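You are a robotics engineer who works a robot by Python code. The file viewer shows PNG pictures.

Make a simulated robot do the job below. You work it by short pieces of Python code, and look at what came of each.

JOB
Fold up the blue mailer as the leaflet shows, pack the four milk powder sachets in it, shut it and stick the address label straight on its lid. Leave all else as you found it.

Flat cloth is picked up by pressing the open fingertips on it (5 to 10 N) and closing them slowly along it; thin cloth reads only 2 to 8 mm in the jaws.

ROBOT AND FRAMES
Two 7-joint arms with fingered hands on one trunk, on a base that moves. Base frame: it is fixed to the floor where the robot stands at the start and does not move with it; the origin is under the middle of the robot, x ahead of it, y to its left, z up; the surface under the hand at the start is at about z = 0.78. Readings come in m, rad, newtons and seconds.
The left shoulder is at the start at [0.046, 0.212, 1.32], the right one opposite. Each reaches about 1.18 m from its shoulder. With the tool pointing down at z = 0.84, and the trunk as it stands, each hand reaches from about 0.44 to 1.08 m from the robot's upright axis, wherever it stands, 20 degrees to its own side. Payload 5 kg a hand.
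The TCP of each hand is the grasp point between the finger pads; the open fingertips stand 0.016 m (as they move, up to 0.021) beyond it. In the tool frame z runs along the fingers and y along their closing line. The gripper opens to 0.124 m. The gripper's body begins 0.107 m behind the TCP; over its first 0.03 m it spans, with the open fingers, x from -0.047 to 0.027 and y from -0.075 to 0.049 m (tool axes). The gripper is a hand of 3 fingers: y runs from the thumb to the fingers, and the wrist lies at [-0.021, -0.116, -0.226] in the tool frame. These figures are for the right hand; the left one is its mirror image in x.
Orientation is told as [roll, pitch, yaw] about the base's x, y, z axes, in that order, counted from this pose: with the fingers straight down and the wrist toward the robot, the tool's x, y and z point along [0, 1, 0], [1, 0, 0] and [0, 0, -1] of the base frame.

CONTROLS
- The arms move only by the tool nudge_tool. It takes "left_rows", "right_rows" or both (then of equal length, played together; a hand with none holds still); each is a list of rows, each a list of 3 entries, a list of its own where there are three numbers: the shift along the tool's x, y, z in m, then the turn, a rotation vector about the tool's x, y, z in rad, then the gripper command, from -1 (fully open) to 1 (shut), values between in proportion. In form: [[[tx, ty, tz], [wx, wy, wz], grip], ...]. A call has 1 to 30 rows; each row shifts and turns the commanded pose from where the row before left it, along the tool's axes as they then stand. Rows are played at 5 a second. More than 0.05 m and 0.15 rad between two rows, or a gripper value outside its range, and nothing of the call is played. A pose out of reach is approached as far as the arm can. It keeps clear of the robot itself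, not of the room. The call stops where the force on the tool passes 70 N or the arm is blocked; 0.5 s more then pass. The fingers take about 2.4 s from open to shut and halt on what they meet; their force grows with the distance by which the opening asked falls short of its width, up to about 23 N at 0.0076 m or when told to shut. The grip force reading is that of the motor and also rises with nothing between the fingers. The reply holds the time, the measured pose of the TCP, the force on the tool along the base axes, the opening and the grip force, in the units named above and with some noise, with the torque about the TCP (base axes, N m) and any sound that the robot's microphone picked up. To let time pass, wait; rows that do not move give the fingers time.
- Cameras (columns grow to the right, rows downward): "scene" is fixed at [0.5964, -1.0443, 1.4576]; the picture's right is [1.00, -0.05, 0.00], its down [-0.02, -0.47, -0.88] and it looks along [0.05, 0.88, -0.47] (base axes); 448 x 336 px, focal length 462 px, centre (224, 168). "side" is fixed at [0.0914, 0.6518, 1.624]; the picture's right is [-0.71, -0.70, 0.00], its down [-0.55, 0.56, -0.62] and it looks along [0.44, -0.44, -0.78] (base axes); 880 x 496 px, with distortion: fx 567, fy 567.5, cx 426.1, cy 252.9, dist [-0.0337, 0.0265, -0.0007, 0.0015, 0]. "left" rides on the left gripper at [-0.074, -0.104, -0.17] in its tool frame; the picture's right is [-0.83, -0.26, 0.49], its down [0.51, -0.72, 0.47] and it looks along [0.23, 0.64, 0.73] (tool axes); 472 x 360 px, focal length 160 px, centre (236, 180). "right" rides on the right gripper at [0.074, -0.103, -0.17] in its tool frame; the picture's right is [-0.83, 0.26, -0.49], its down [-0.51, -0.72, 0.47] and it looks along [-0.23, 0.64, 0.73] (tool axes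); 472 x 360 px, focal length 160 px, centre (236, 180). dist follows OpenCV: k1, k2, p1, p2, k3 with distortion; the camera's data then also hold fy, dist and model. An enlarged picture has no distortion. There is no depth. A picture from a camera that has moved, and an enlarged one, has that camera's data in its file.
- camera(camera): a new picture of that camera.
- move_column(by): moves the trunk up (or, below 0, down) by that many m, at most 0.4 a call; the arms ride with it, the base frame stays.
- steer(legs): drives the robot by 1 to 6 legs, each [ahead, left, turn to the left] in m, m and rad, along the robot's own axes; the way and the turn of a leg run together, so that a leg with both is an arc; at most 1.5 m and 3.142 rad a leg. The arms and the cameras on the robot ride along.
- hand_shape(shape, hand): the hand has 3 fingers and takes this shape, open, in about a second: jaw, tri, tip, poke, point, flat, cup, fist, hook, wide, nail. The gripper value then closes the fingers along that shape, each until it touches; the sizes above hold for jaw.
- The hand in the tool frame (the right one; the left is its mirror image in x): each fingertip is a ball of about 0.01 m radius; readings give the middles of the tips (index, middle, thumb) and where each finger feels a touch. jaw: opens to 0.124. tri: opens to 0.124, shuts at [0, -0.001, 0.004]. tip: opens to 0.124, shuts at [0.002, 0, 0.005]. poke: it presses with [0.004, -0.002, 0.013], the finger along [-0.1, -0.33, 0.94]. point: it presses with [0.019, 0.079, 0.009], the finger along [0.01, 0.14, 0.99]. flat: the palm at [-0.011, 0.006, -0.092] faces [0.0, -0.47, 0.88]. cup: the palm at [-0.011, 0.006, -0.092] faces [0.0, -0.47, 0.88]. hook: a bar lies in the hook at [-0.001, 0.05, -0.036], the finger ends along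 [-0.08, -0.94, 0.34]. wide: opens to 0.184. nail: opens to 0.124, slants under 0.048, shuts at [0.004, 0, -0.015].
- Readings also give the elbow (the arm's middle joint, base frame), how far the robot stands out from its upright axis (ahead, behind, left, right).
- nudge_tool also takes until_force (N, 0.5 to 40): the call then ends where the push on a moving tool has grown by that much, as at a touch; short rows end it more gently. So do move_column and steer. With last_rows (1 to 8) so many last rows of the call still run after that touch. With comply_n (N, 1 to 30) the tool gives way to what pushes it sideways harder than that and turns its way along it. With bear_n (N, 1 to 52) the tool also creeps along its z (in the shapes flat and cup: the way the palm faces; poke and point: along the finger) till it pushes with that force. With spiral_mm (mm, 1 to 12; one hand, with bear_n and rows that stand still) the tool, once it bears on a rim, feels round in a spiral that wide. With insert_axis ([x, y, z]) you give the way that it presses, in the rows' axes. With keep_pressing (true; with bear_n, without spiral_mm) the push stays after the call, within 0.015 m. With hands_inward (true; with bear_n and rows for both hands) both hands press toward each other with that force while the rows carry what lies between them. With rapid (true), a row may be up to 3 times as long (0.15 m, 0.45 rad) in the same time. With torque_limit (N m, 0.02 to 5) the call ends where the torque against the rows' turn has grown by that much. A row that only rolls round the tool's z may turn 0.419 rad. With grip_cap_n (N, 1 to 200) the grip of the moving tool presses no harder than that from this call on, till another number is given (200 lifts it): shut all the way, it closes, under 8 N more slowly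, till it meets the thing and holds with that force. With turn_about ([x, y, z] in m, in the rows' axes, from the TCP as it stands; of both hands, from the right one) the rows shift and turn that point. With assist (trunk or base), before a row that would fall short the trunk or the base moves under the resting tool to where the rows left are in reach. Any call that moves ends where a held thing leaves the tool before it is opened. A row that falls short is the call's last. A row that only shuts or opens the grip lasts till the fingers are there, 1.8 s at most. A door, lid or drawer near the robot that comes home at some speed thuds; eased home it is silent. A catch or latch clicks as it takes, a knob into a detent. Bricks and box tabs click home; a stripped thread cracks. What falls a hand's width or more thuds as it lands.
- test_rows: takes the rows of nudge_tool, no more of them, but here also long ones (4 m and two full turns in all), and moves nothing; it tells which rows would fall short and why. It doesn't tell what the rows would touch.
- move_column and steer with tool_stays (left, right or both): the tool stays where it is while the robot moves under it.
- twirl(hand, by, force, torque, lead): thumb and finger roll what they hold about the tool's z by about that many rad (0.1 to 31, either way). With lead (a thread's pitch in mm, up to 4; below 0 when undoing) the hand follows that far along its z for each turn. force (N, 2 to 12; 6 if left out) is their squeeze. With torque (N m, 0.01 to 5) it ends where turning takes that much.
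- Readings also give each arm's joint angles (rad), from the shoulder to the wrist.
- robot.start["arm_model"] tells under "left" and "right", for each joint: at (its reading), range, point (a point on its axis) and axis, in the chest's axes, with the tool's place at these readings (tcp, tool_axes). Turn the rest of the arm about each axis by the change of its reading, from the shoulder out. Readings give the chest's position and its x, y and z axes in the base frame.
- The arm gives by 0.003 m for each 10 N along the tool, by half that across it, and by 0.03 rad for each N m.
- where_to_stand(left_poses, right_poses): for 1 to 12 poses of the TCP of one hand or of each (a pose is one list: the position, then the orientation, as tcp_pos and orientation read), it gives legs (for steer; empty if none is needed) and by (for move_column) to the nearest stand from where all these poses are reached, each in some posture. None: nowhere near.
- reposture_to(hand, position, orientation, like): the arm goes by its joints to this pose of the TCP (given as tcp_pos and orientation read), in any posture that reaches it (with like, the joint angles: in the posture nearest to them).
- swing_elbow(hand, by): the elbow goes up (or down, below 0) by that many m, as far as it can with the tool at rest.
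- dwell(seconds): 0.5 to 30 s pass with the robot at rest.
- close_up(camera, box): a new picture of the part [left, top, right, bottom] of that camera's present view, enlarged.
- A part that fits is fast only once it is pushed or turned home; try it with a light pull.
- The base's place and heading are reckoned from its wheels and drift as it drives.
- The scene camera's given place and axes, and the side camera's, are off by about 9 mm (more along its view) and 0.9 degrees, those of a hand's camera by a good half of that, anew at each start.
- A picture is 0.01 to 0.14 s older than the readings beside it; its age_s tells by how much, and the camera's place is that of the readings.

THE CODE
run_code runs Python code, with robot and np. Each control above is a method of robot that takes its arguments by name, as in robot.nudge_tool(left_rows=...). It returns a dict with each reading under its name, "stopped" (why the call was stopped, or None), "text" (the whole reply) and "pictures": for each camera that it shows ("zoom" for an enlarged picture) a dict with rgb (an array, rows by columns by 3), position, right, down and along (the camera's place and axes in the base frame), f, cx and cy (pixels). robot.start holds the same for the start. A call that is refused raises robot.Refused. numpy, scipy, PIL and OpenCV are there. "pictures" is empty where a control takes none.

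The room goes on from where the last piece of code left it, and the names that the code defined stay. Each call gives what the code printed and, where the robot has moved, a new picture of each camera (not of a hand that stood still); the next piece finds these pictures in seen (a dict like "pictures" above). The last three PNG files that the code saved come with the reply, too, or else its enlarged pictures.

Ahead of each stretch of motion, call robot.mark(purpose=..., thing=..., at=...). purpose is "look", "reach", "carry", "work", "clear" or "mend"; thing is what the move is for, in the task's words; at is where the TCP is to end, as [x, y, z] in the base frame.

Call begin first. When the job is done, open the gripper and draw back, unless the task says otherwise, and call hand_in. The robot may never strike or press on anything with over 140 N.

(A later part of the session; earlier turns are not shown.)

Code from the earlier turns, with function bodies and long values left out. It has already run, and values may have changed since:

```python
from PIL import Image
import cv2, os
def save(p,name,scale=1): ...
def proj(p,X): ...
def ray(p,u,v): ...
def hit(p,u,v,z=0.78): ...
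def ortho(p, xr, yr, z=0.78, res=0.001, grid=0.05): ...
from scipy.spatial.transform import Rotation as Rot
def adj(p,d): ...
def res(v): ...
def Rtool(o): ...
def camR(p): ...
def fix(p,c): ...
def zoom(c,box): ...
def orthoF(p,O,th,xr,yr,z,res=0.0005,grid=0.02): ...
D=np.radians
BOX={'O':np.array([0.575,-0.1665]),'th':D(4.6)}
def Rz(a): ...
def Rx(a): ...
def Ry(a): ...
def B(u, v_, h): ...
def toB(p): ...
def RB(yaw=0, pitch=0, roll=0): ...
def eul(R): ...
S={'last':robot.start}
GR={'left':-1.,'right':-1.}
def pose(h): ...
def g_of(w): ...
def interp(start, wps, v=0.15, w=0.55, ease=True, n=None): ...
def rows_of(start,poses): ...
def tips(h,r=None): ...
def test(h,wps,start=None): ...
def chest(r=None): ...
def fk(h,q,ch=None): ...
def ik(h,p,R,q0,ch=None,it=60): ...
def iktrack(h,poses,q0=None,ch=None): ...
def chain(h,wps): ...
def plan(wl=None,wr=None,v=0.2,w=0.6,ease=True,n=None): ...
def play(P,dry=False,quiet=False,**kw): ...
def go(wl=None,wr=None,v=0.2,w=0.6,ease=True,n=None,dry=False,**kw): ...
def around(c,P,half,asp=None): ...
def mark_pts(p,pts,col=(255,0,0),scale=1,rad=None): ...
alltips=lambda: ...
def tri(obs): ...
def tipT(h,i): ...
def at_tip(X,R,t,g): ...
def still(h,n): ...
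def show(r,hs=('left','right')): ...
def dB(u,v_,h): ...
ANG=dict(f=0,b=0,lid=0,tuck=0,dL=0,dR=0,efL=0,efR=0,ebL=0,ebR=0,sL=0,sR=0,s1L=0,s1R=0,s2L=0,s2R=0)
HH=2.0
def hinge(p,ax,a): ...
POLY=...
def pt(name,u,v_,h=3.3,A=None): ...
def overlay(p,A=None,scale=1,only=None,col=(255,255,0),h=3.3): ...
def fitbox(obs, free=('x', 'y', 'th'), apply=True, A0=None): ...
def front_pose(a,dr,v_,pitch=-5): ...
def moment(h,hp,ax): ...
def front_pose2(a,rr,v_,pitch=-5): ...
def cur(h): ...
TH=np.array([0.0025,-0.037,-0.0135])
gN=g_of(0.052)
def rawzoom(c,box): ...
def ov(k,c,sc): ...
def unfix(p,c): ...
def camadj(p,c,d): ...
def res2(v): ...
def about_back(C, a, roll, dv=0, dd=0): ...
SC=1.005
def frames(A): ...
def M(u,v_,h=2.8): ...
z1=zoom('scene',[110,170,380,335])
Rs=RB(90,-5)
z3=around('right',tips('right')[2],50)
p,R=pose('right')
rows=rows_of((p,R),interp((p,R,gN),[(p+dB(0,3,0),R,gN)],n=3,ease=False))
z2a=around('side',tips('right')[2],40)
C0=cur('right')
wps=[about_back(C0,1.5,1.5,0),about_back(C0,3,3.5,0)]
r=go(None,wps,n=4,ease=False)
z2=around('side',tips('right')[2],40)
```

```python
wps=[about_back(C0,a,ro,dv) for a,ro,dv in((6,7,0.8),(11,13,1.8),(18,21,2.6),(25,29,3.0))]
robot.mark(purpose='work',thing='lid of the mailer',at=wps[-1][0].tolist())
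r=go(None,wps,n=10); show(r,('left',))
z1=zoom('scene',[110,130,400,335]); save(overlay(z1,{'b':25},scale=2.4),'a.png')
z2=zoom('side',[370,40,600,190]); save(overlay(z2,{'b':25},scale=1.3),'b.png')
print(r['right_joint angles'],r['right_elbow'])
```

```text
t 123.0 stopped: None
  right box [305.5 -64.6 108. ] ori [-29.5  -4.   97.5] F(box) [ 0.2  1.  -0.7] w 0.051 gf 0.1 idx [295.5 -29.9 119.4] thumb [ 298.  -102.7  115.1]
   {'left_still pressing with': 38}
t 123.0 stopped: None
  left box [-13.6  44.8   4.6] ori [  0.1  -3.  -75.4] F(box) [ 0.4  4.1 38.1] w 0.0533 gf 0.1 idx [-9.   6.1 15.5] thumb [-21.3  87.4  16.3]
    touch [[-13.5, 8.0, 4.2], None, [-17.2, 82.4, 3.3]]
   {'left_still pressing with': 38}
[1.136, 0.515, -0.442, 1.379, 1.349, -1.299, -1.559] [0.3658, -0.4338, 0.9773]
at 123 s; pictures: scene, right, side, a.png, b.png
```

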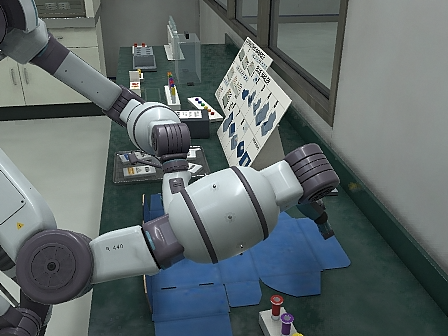

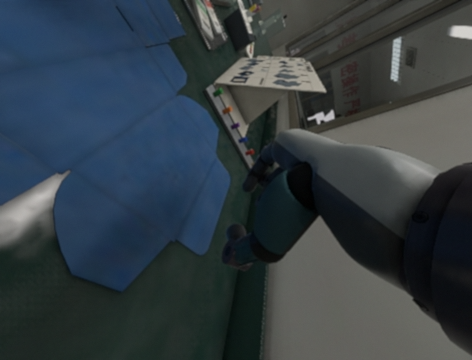

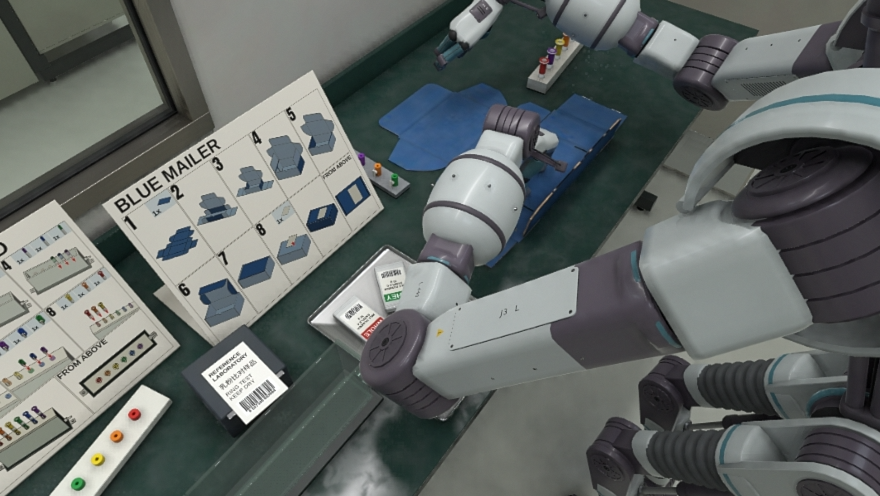

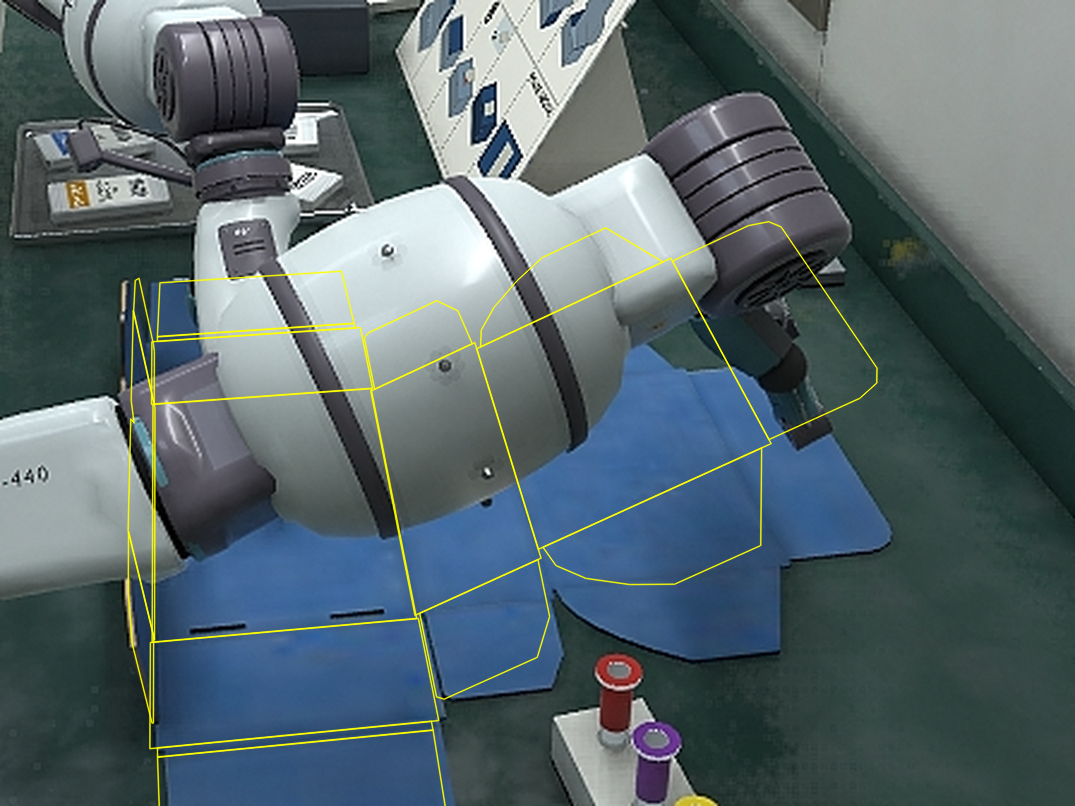

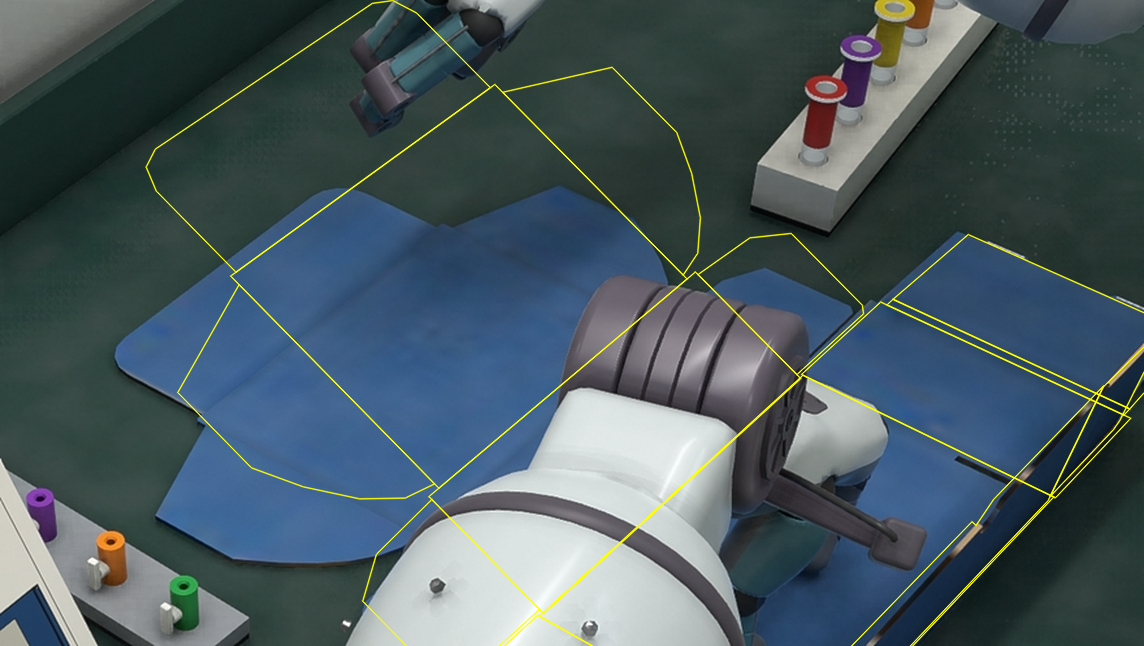

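```python
za=zoom('side',[365,70,512,165]); save(za,'a.png',1.3)
zb=zoom('scene',[255,225,365,315]); save(zb,'b.png',2)
zc2=zoom('right',[100,200,240,300]); save(zc2,'c.png',2.4)
z1=zoom('scene',[110,130,400,335]); z2=zoom('side',[370,40,600,190])
fitbox([(z2,1.3,'dL',M(274,181),(156,516)),(z2,1.3,'dR',M(274,-181),(559,186)),(z2,1.3,'lid',M(305,-109),(441,225)),(z2,1.3,'s2R',M(71,-287),(958,233)),(z2,1.3,'ebR',M(139,-189),(765,268)),(z1,2.4,'dR',M(274,-181),(780,651)),(z1,2.4,'floor',M(-40,-114),(217,628)),(z1,2.4,'floor',M(41,-114),(357,613))],free=('x','y','th','b'),apply=False)
```

```text
fit {'x': -1.0, 'y': 1.0, 'th': 1.3, 'b': 0.2} res mm [-1.   0.4  0.3  0.2  1.3 -0.3 -0.6  0.2 -0.1  1.  -0.1 -0.4  0.4  0.7
  0.3  0.9] O [ 0.5457 -0.1544] th 6.52
at 123 s; pictures: a.png, b.png, c.png
```

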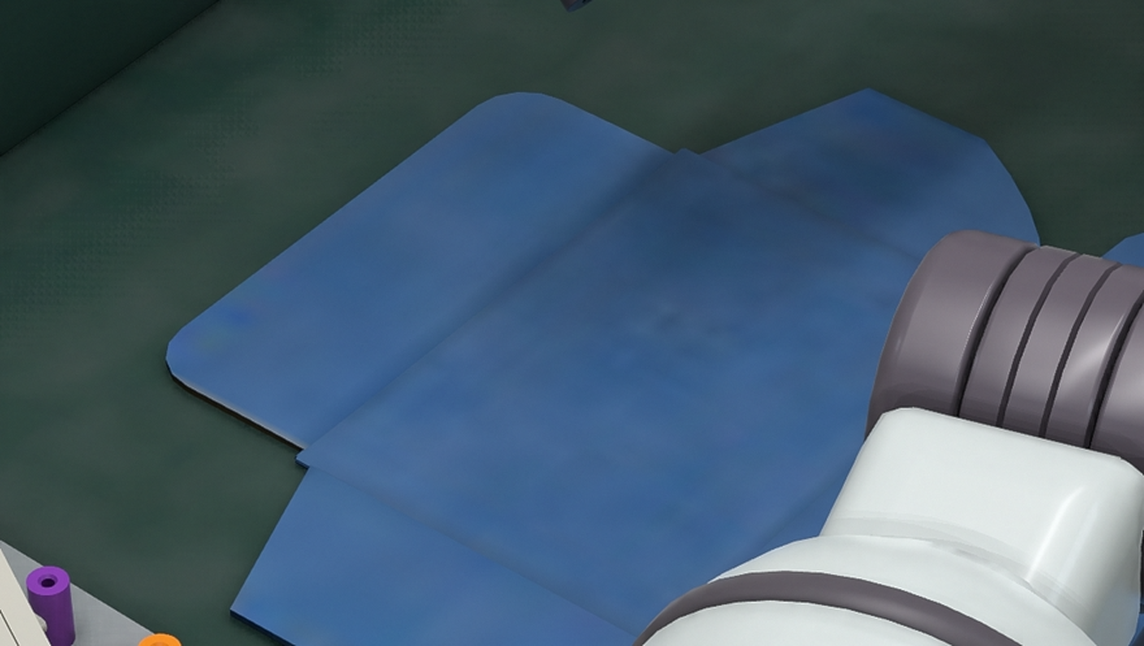

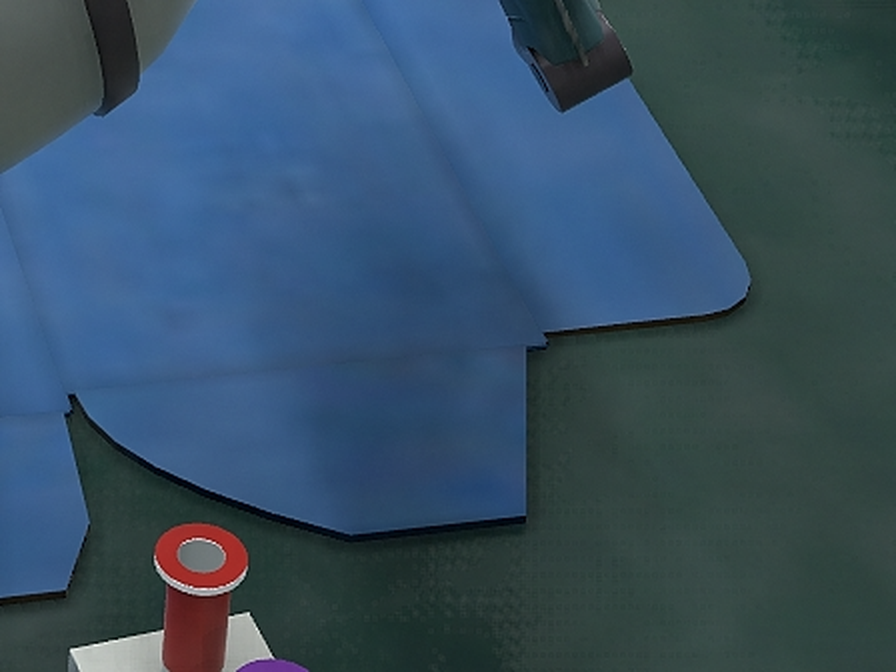

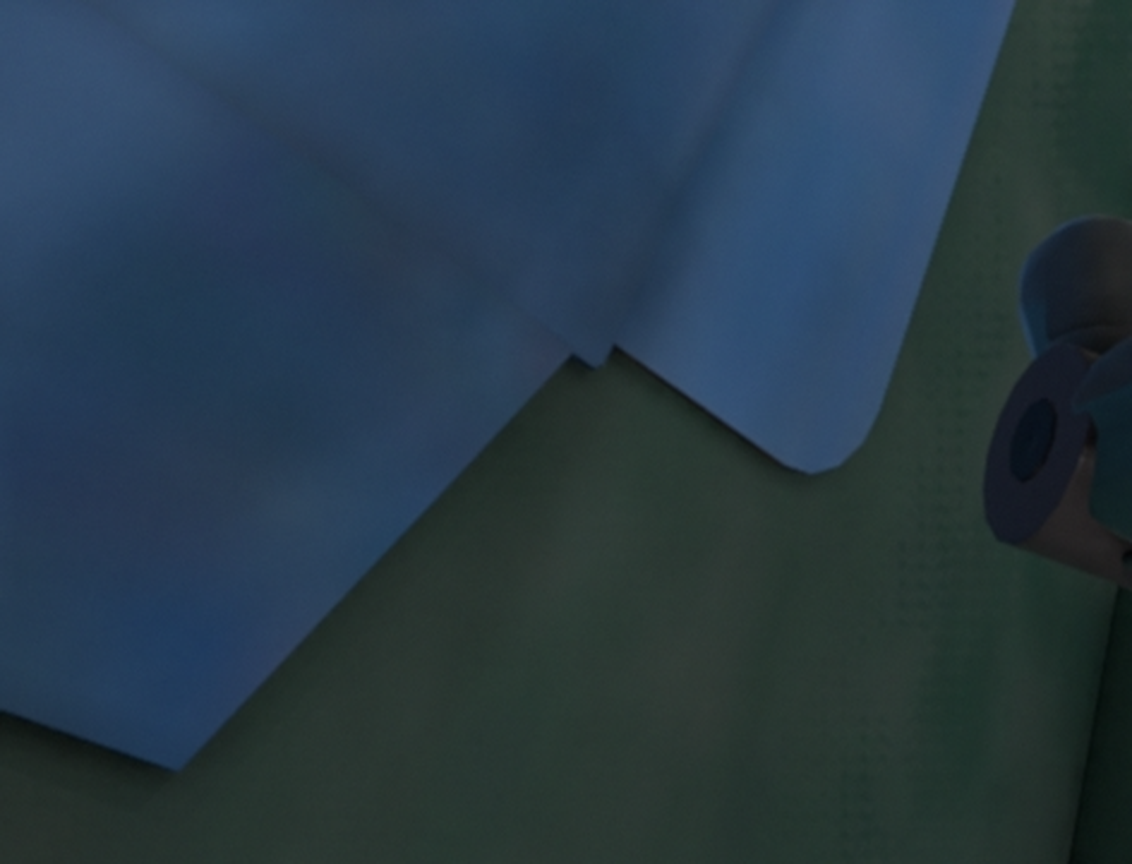

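```python
fitbox([(z2,1.3,'dL',M(274,181),(156,516)),(z2,1.3,'dR',M(274,-181),(559,186)),(z2,1.3,'lid',M(305,-109),(441,225)),(z2,1.3,'s2R',M(71,-287),(958,233)),(z2,1.3,'ebR',M(139,-189),(765,268)),(z1,2.4,'dR',M(274,-181),(780,651)),(z1,2.4,'floor',M(-40,-114),(217,628)),(z1,2.4,'floor',M(41,-114),(357,613))])
robot.mark(purpose='mend',thing='lid of the mailer',at=B(380,60,40).tolist())
r=robot.hand_shape(shape='hook',hand='right'); GR['right']=-1; show(r); print(r['right_fingertips'],r['right_width'])
def cur(h):
    r=S['last']; p,R=pose(h); F=np.array(r[h+'_ft_force']); Ft=R.T@F
    if np.linalg.norm(F)>2.5:
        p=p-R@(Ft*np.array([0.00015,0.00015,0.0003])); R=Rot.from_rotvec(-0.03*np.array(r[h+'_wrist_torque'])).as_matrix()@R
    return (p,R,GR[h])
print(toB(cur('left')[0]),np.degrees(eul(cur('left')[1])))
z2=around('side',pose('right')[0],70); save(mark_pts(z2,tips('right'),scale=1.3,rad=0.0095),'b.png')
z3=around('left',pose('right')[0],60); save(mark_pts(z3,tips('right'),scale=2,rad=0.0095),'c.png')
```

```text
fit {'x': -0.7, 'y': 1.0, 'th': 1.2} res mm [-1.1  0.6  0.3  0.7  1.3  0.3 -0.6  0.2 -0.2  1.1  0.1  0.4  0.6  0.7
  0.5  1. ] O [ 0.546  -0.1544] th 6.45
t 124.6 stopped: None
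  left box [-12.2  44.1   2.8] ori [  0.2  -2.7 -75. ] F(box) [ 1.3  3.8 37.8] w 0.0533 gf 0.0 idx [-8.2  6.5 13.7] thumb [-20.8  90.   14.5]
    touch [[-12.9, 8.3, 2.7], None, [-15.8, 84.7, 2.4]]
  right box [304.4 -72.3 108.4] ori [-29.5  -4.   97.5] F(box) [ 0.3 -0.8 -0.3] w 0.0397 gf 0.0 idx [284.1 -31.7 122.2] thumb [223.4 -14.  127.4]
   {'left_still pressing with': 38}
[[0.0116, 0.0418, -0.0191], [-0.014, 0.0468, -0.012], [0.0623, 0.0609, -0.0522]] 0.0397
[-12.3127117   43.23820065  -8.55114659] [  0.51188318  -1.29185349 -75.30222827]
at 125 s; pictures: scene, right, side, b.png, c.png
```

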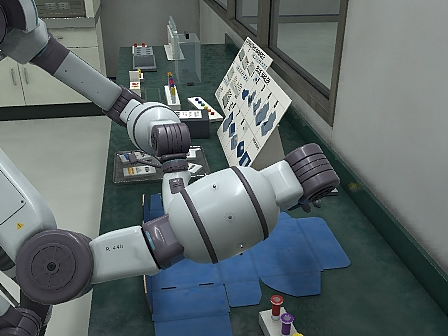

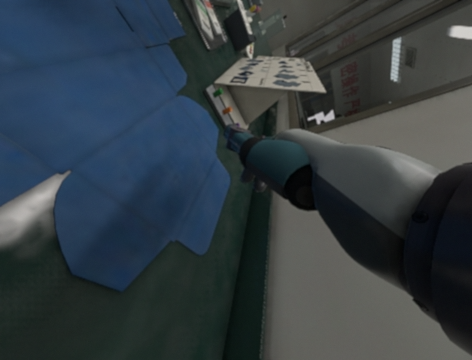

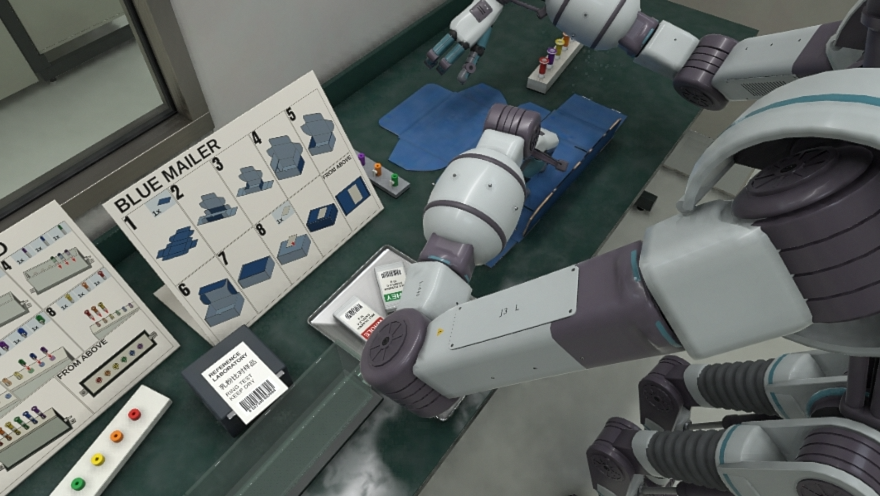

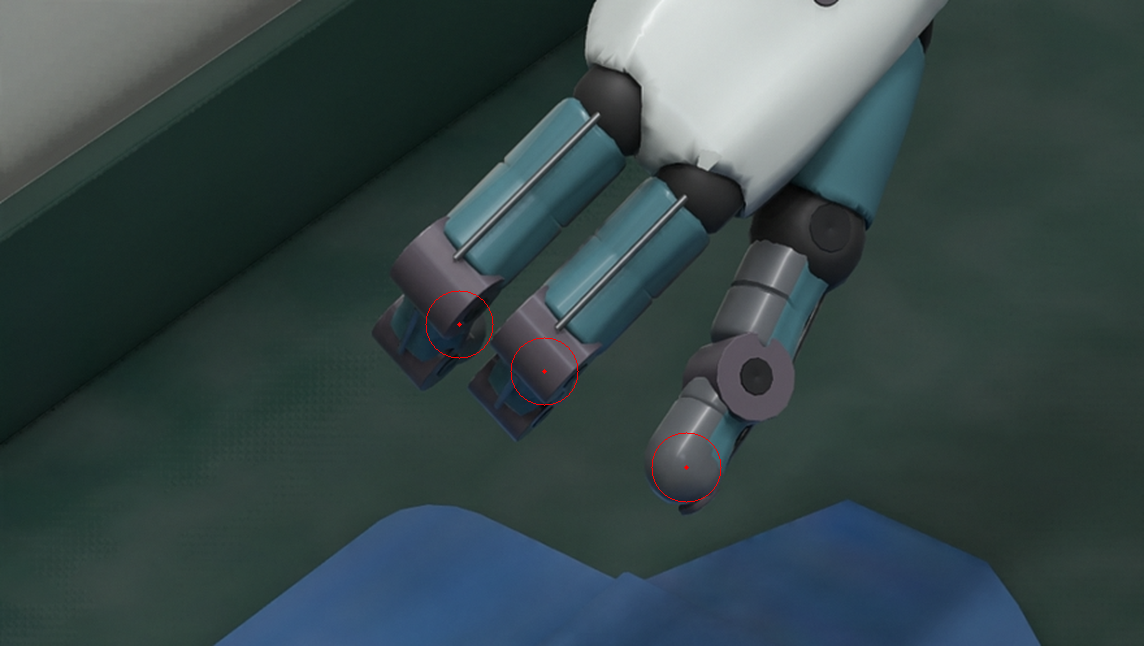

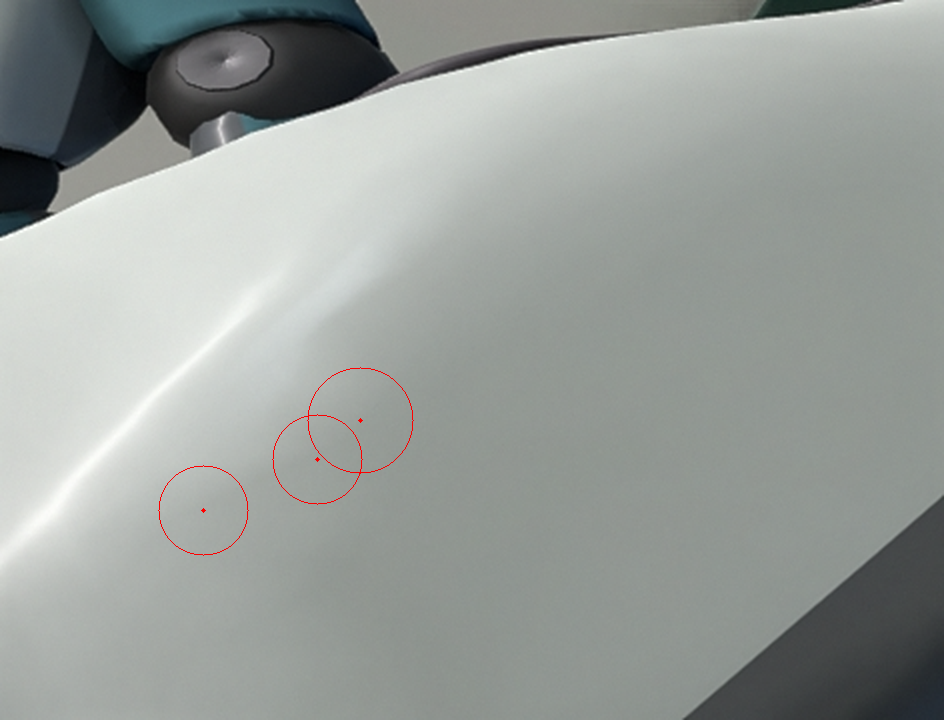

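```python
robot.mark(purpose='reach',thing='front left ear of the mailer',at=B(-85,145,64).tolist())
r=robot.move_column(by=0.08,tool_stays='right'); show(r); print(r['chest position'],r['left_elbow'],r['right_elbow'],r['trunk travel left (down, up)'])
HK=np.array([0.0116,0.0418,-0.0191]); NP=np.array([-0.004,0,-0.015])
ear=pt('efL',-153,145,1.5); print(ear)
Rp=RB(-8,-5)
wl=[(B(-35,80,115),RB(-50,-2),g_of(0.045)),at_tip(B(ear[0],145,112),RB(-15,-5),NP,g_of(0.032)),at_tip(B(ear[0],145,ear[2]-1),Rp,NP,g_of(0.032))]
wr=[at_tip(B(370,20,90),RB(40,3,-12),HK,-1),at_tip(B(402,66,45),RB(5,10),HK,-1),at_tip(B(402,68,23),RB(0,10),HK,-1)]
P=plan(wl,wr,v=0.16); play(P,dry=True)
for h in P:
    o=iktrack(h,P[h]); print(h,o[-1][0].round(2),max(e for _,e in o),fk(h,o[-1][0])[2][[3,5]].round(3))
```

```text
t 126.5 stopped: None
  left box [-11.8  45.6  64.4] ori [  0.1  -0.6 -75.5] F(box) [ 1.3  0.5 -0.4] w 0.0557 gf 0.1 idx [-8.6  8.7 74.2] thumb [-18.7  83.2  74.1]
  right box [306.5 -72.8 105. ] ori [-29.2  -4.3  97.4] F(box) [-0.4  0.9 -0.2] w 0.0397 gf 0.0 idx [286.2 -32.1 120.4] thumb [226.5 -16.3 123.2]
[-0.0015, 0.0001, 1.3673] [0.3073, 0.3966, 1.024] [0.3478, -0.3988, 1.0674] [-0.546, 0.017]
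[-85.72948339 145.          78.04907337]
rows 17 ['every row is in reach', 'left fingertips at the last pose, as now bent (base frame): [[0.481, -0.019, 0.855], [0.437, -0.003, 0.899], [0.407, -0.017, 0.849]]']
left [ 0.38  0.44 -0.97  2.23 -0.21 -1.56  1.  ] 0.0001498773256367704 [[0.123 0.39  0.931]
 [0.312 0.009 1.057]]
right [ 1.06  0.06 -0.58  0.78  0.35 -1.09  0.26] 7.967205742862361e-06 [[ 0.403 -0.222  1.077]
 [ 0.823 -0.088  1.034]]
at 126 s; pictures: scene, left, side
```

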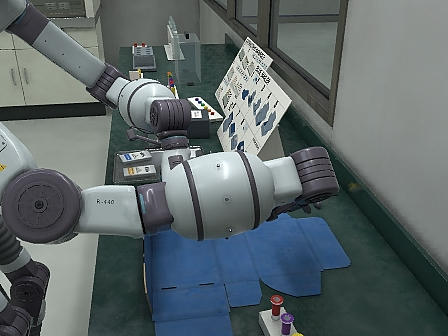

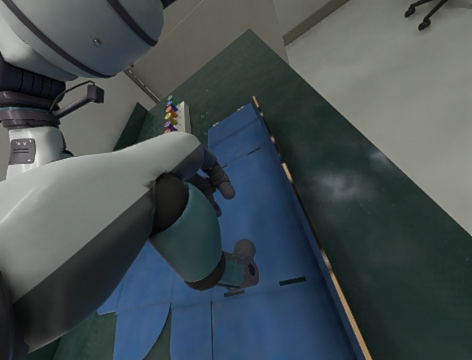

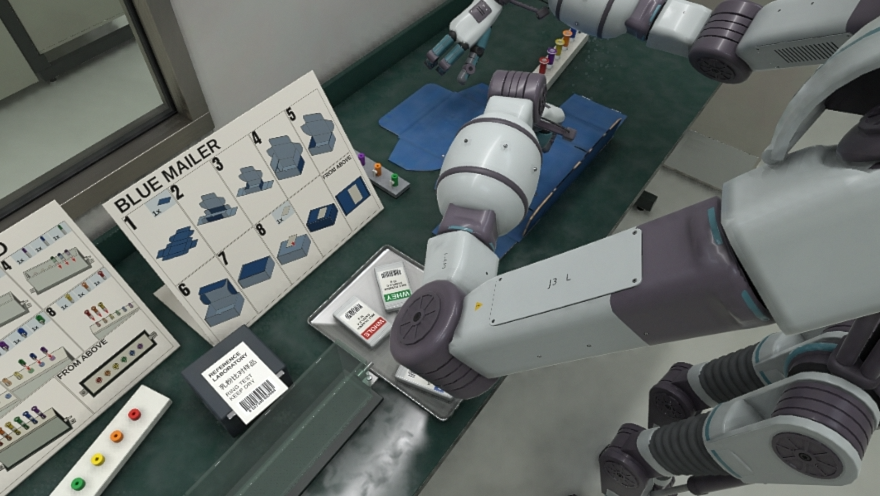

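```python
r=play(P); print(r['left_elbow'],r['right_elbow'])
z1=zoom('scene',[110,130,400,335]); save(overlay(z1,scale=2.4),'a.png')
z3=around('left',pose('left')[0],70); save(overlay(z3,scale=2),'c.png')
z2=zoom('side',[350,40,680,270]); save(overlay(z2,scale=1.3),'b.png')
```

```text
t 131.0 stopped: None
  left box [-84.1 149.7  63.2] ori [ 0.  -5.3 -1.5] F(box) [-0.7  0.3 -0.2] w 0.0321 gf 0.0 idx [-59.4 142.7  80. ] thumb [-112.4  150.8   76.4]
  right box [356.5  55.5  15.4] ori [-0.2  9.6  6.8] F(box) [-0.7 -0.2 -0.1] w 0.0397 gf 0.1 idx [401.3  67.   28.4] thumb [422.8 118.3  55.2]
[0.1197, 0.39, 0.9298] [0.3999, -0.2224, 1.0732]
at 131 s; pictures: scene, right, left, side, a.png, c.png, b.png
```

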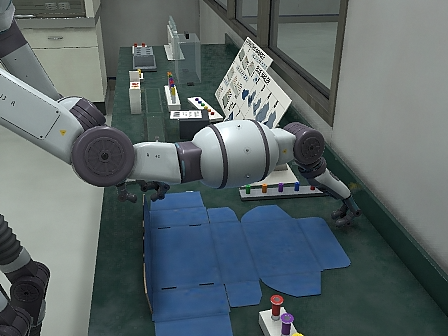

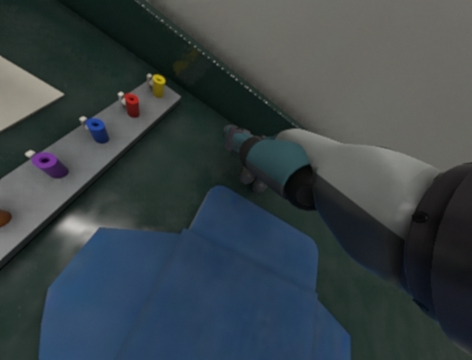

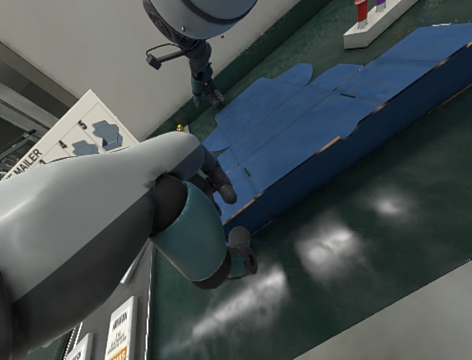

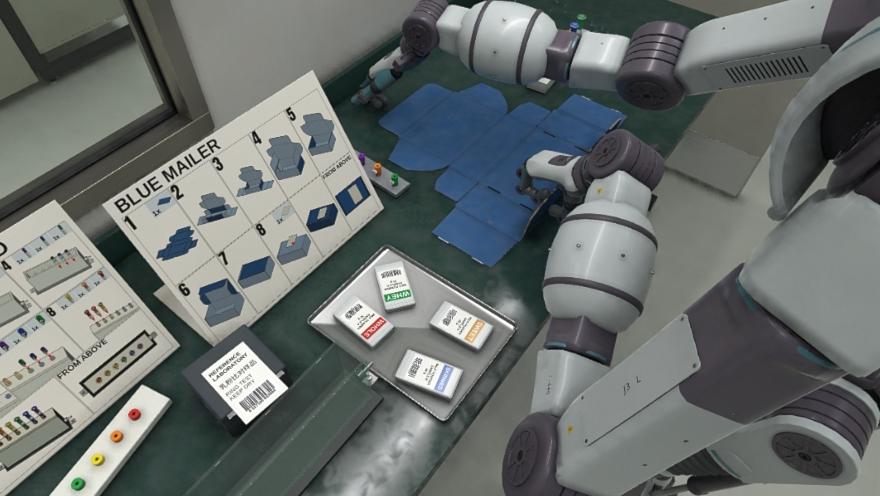

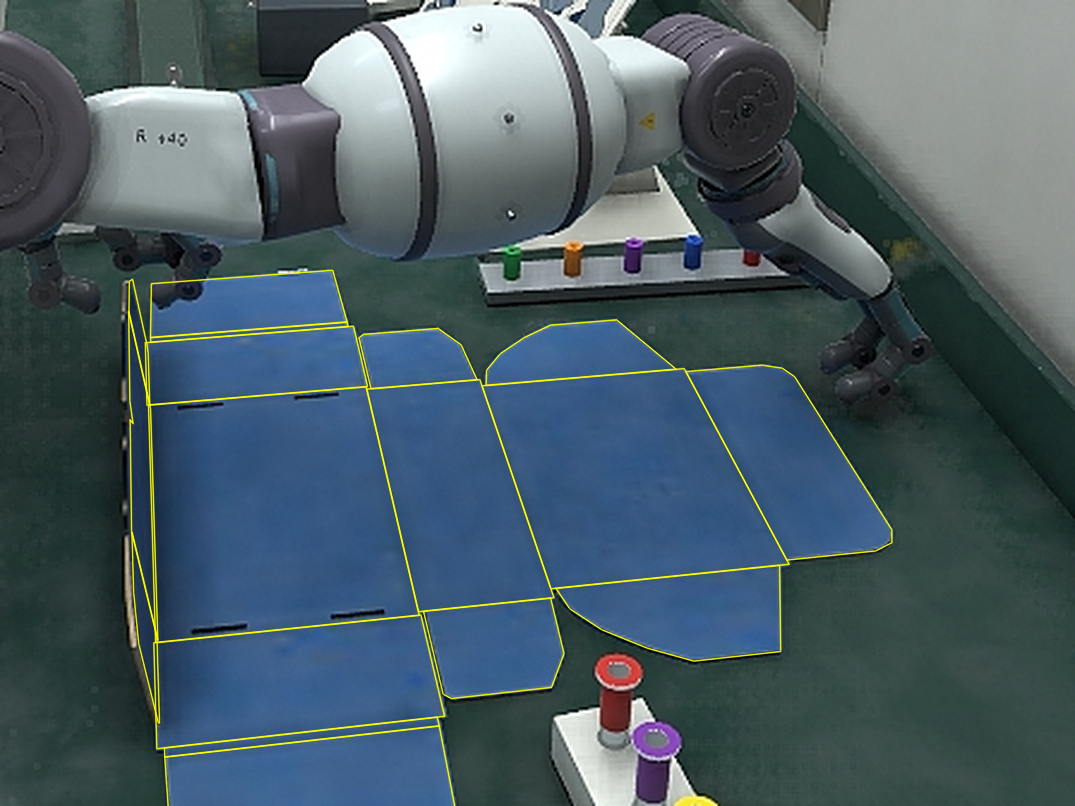

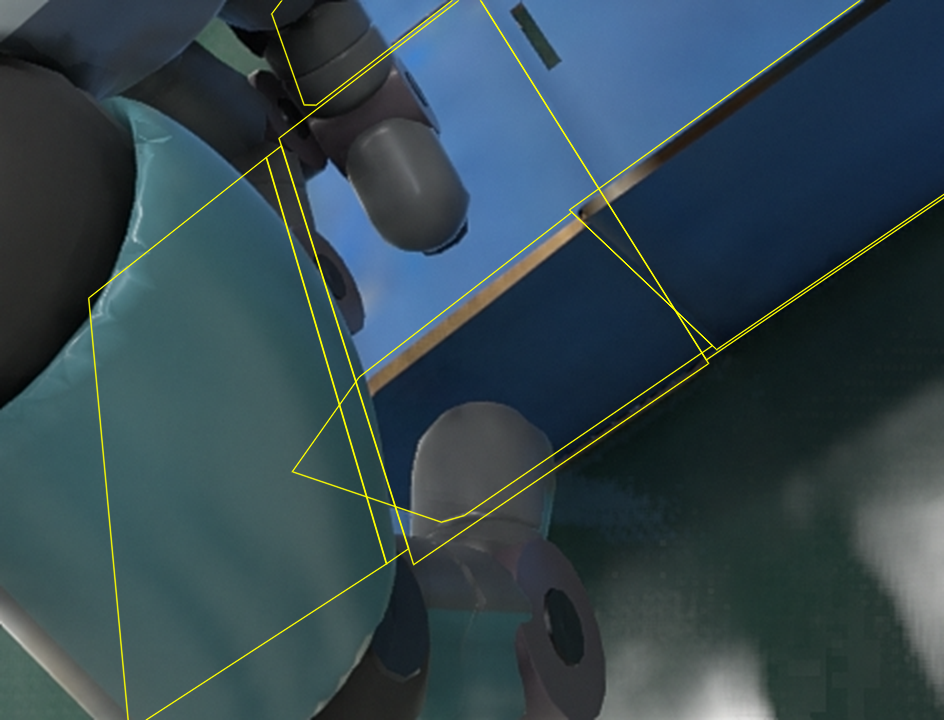

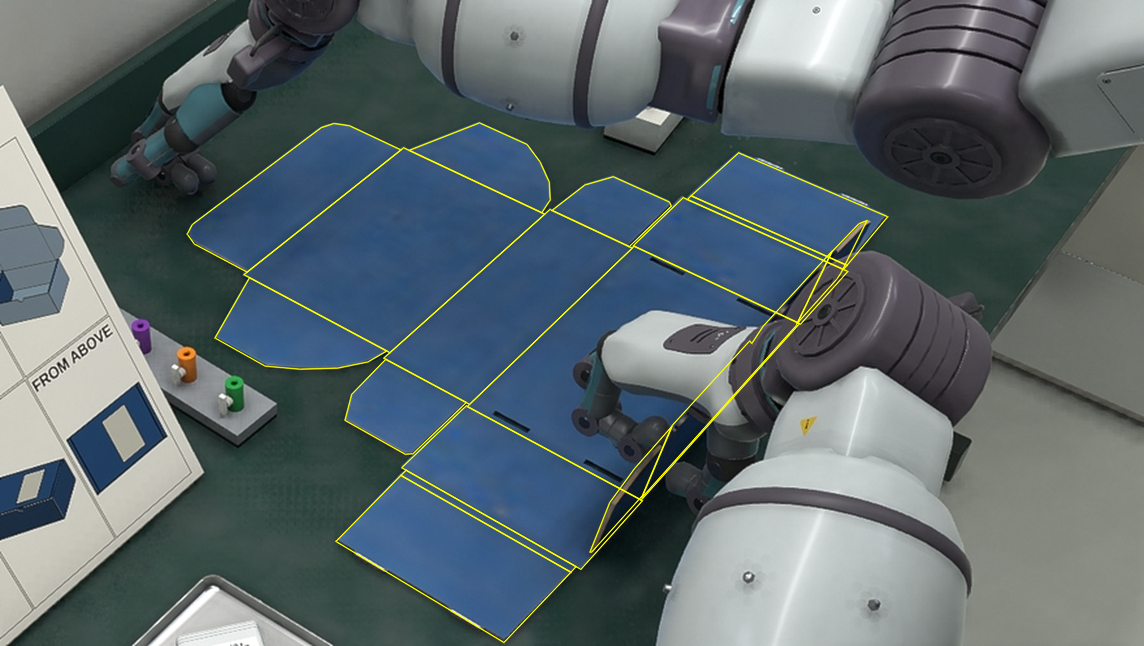

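```python
r=robot.swing_elbow(hand='right',by=0.07); S['last']=r; print(r['right_elbow'],r['right_joint angles'])
robot.mark(purpose='reach',thing='front left ear of the mailer',at=(pose('left')[0]+dB(-1,0,-3)).tolist())
p,R=pose('left'); pl=p+dB(-1,0,-3)
r=go([(pl,R,g_of(0.025)),(pl,R,1)],[at_tip(B(400,68,22.5),RB(0,10),HK,-1)],n=6,ease=False,grip_cap_n=10)
r=robot.nudge_tool(left_rows=still('left',2)); show(r,('left',))
CL=cur('left')
def rot_about(C,P0,ax,a):
    ax=Rz(BOX['th'])@(np.array(ax,float)/np.linalg.norm(ax)); Q=Rot.from_rotvec(ax*D(a)).as_matrix(); H=B(*P0)
    return (H+Q@(C[0]-H),Q@C[1],C[2])
wl=[rot_about(CL,(71,-288,0),(0.887,0.461,0),a) for a in (4,9,13)]
print(toB(wl[-1][0])); go(wl,dry=True)
z3=around('left',pose('left')[0],70); save(overlay(z3,scale=2),'c.png')
```

```text
[0.4368, -0.2844, 1.14] [1.239, 0.22, -1.208, 0.806, 0.808, -0.956, 0.52]
t 136.7 stopped: None
  left box [-85.4 149.5  59.6] ori [ 0.1 -5.2 -1.5] F(box) [ 1.1 -0.3 -0.1] w 0.0009 gf 10.1 idx [-78.4 142.9  76.1] thumb [-98.5 147.7  75.5]
    touch [[-85.3, 143.0, 71.7], None, [-89.4, 147.9, 77.3]]
  right box [355.5  57.4  11.7] ori [-0.1  9.9  6.2] F(box) [-0.2 -0.6 -0.3] w 0.0397 gf 0.0 idx [400.4  68.4  24.5] thumb [422.6 119.4  51.3]
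t 137.4 stopped: None
  left box [-85.4 149.6  59.6] ori [-0.1 -5.2 -1.5] F(box) [0.2 0.2 0. ] w 0.0009 gf 10.1 idx [-78.4 143.   76.1] thumb [-98.5 147.9  75.5]
    touch [[-85.3, 144.8, 71.3], None, [-89.0, 148.1, 77.0]]
   {'left_mean force': [0.31, -0.08, -0.09], 'right_mean force': [0.38, -0.19, 0.01]}
[-73.76649247 127.1894274  161.63345492]
rows 5 ['every row is in reach', 'left fingertips at the last pose, as now bent (base frame): [[0.468, -0.046, 0.955], [0.458, -0.037, 1.013], [0.448, -0.043, 0.958]]']
at 137 s; pictures: scene, right, left, side, c.png
```

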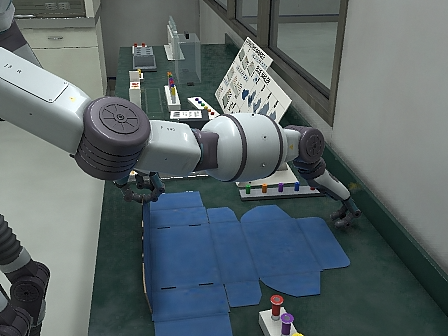

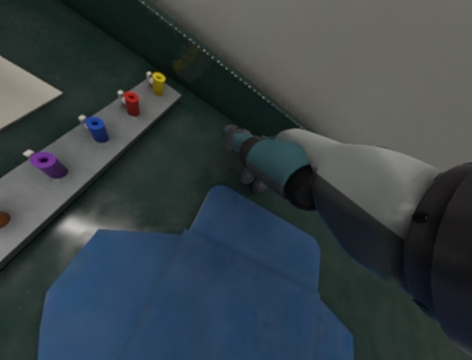

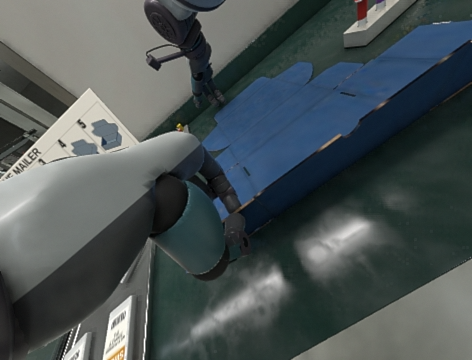

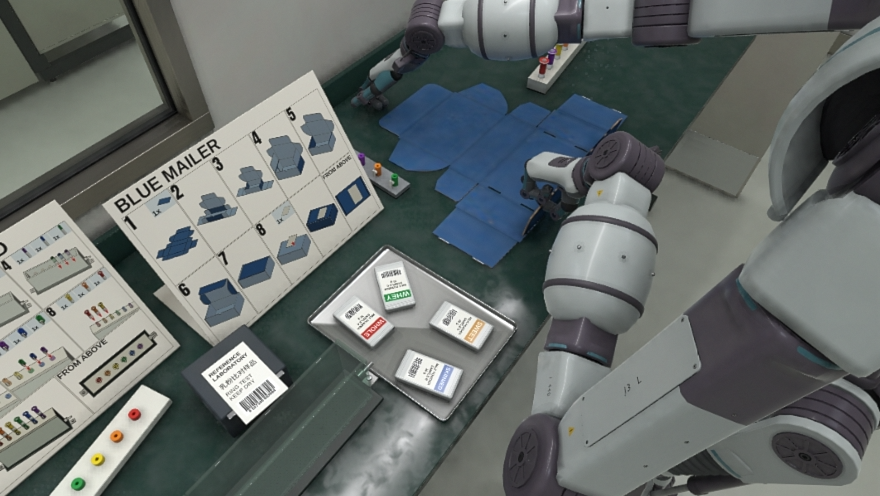

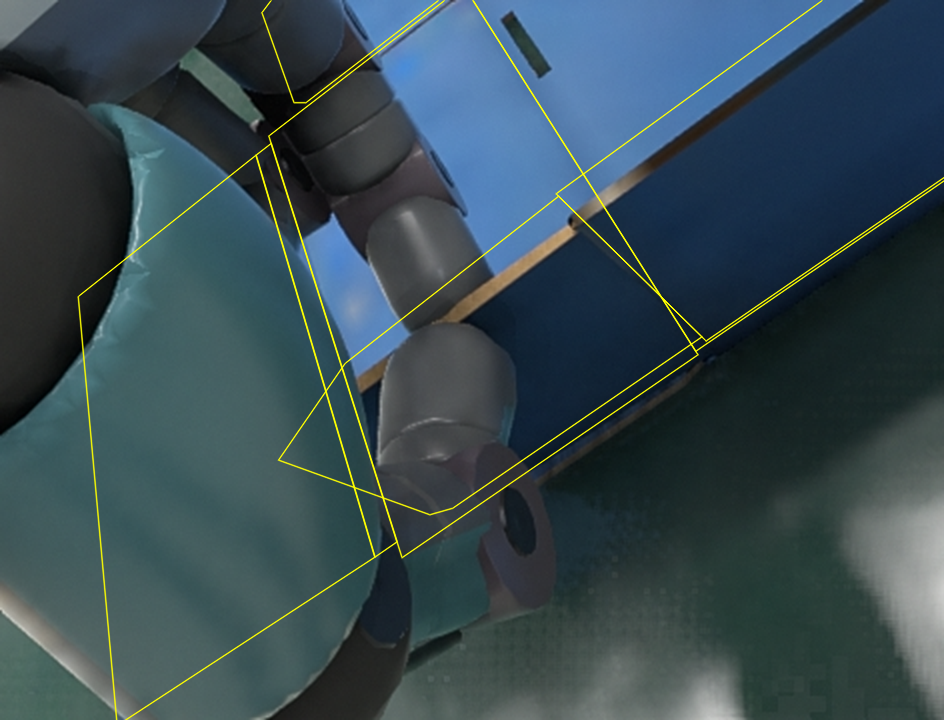

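```python
robot.mark(purpose='work',thing='blue mailer',at=wl[-1][0].tolist())
r=go(wl,v=0.09,w=0.3)
def ov2(p,P0,ax,a,A=None,scale=1):
    T=frames({**ANG,**(A or {})}); G=hinge(P0,np.array(ax)/np.linalg.norm(ax),a)
    im=np.array(Image.fromarray(p['rgb']).resize((int(p['rgb'].shape[1]*scale),int(p['rgb'].shape[0]*scale)),Image.LANCZOS))
    for n,poly in POLY.items():
        X=np.array([B(*(G@T[n]@np.array([a_,b_,3,1.]))[:3]) for a_,b_ in poly])
        if ((X-p['position'])@p['along']).min()<0.02: continue
        cv2.polylines(im,[(proj(p,X)*scale*16).astype(np.int32)],True,(255,255,0),1,cv2.LINE_AA,4)
    return im
z1=zoom('scene',[110,130,400,335]); save(ov2(z1,(71,-288,0),(0.887,0.461,0),13,scale=2.4),'a.png')
z2=zoom('side',[340,50,540,190]); save(ov2(z2,(71,-288,0),(0.887,0.461,0),13,scale=1.3),'b.png')
z3=zoom('right',[120,130,380,330]); save(ov2(z3,(71,-288,0),(0.887,0.461,0),13,scale=2),'c.png')
```

```text
t 139.6 stopped: None
  left box [-73.9 126.7 161.6] ori [10.5  2.5 -1.6] F(box) [ 0.2  0.8 -0.5] w 0.0009 gf 10.5 idx [-65.2 117.1 175.6] thumb [-83.9 121.6 178.2]
    touch [[-73.4, 118.4, 173.2], None, [-75.4, 122.1, 178.3]]
at 140 s; pictures: scene, left, side, a.png, b.png, c.png
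```

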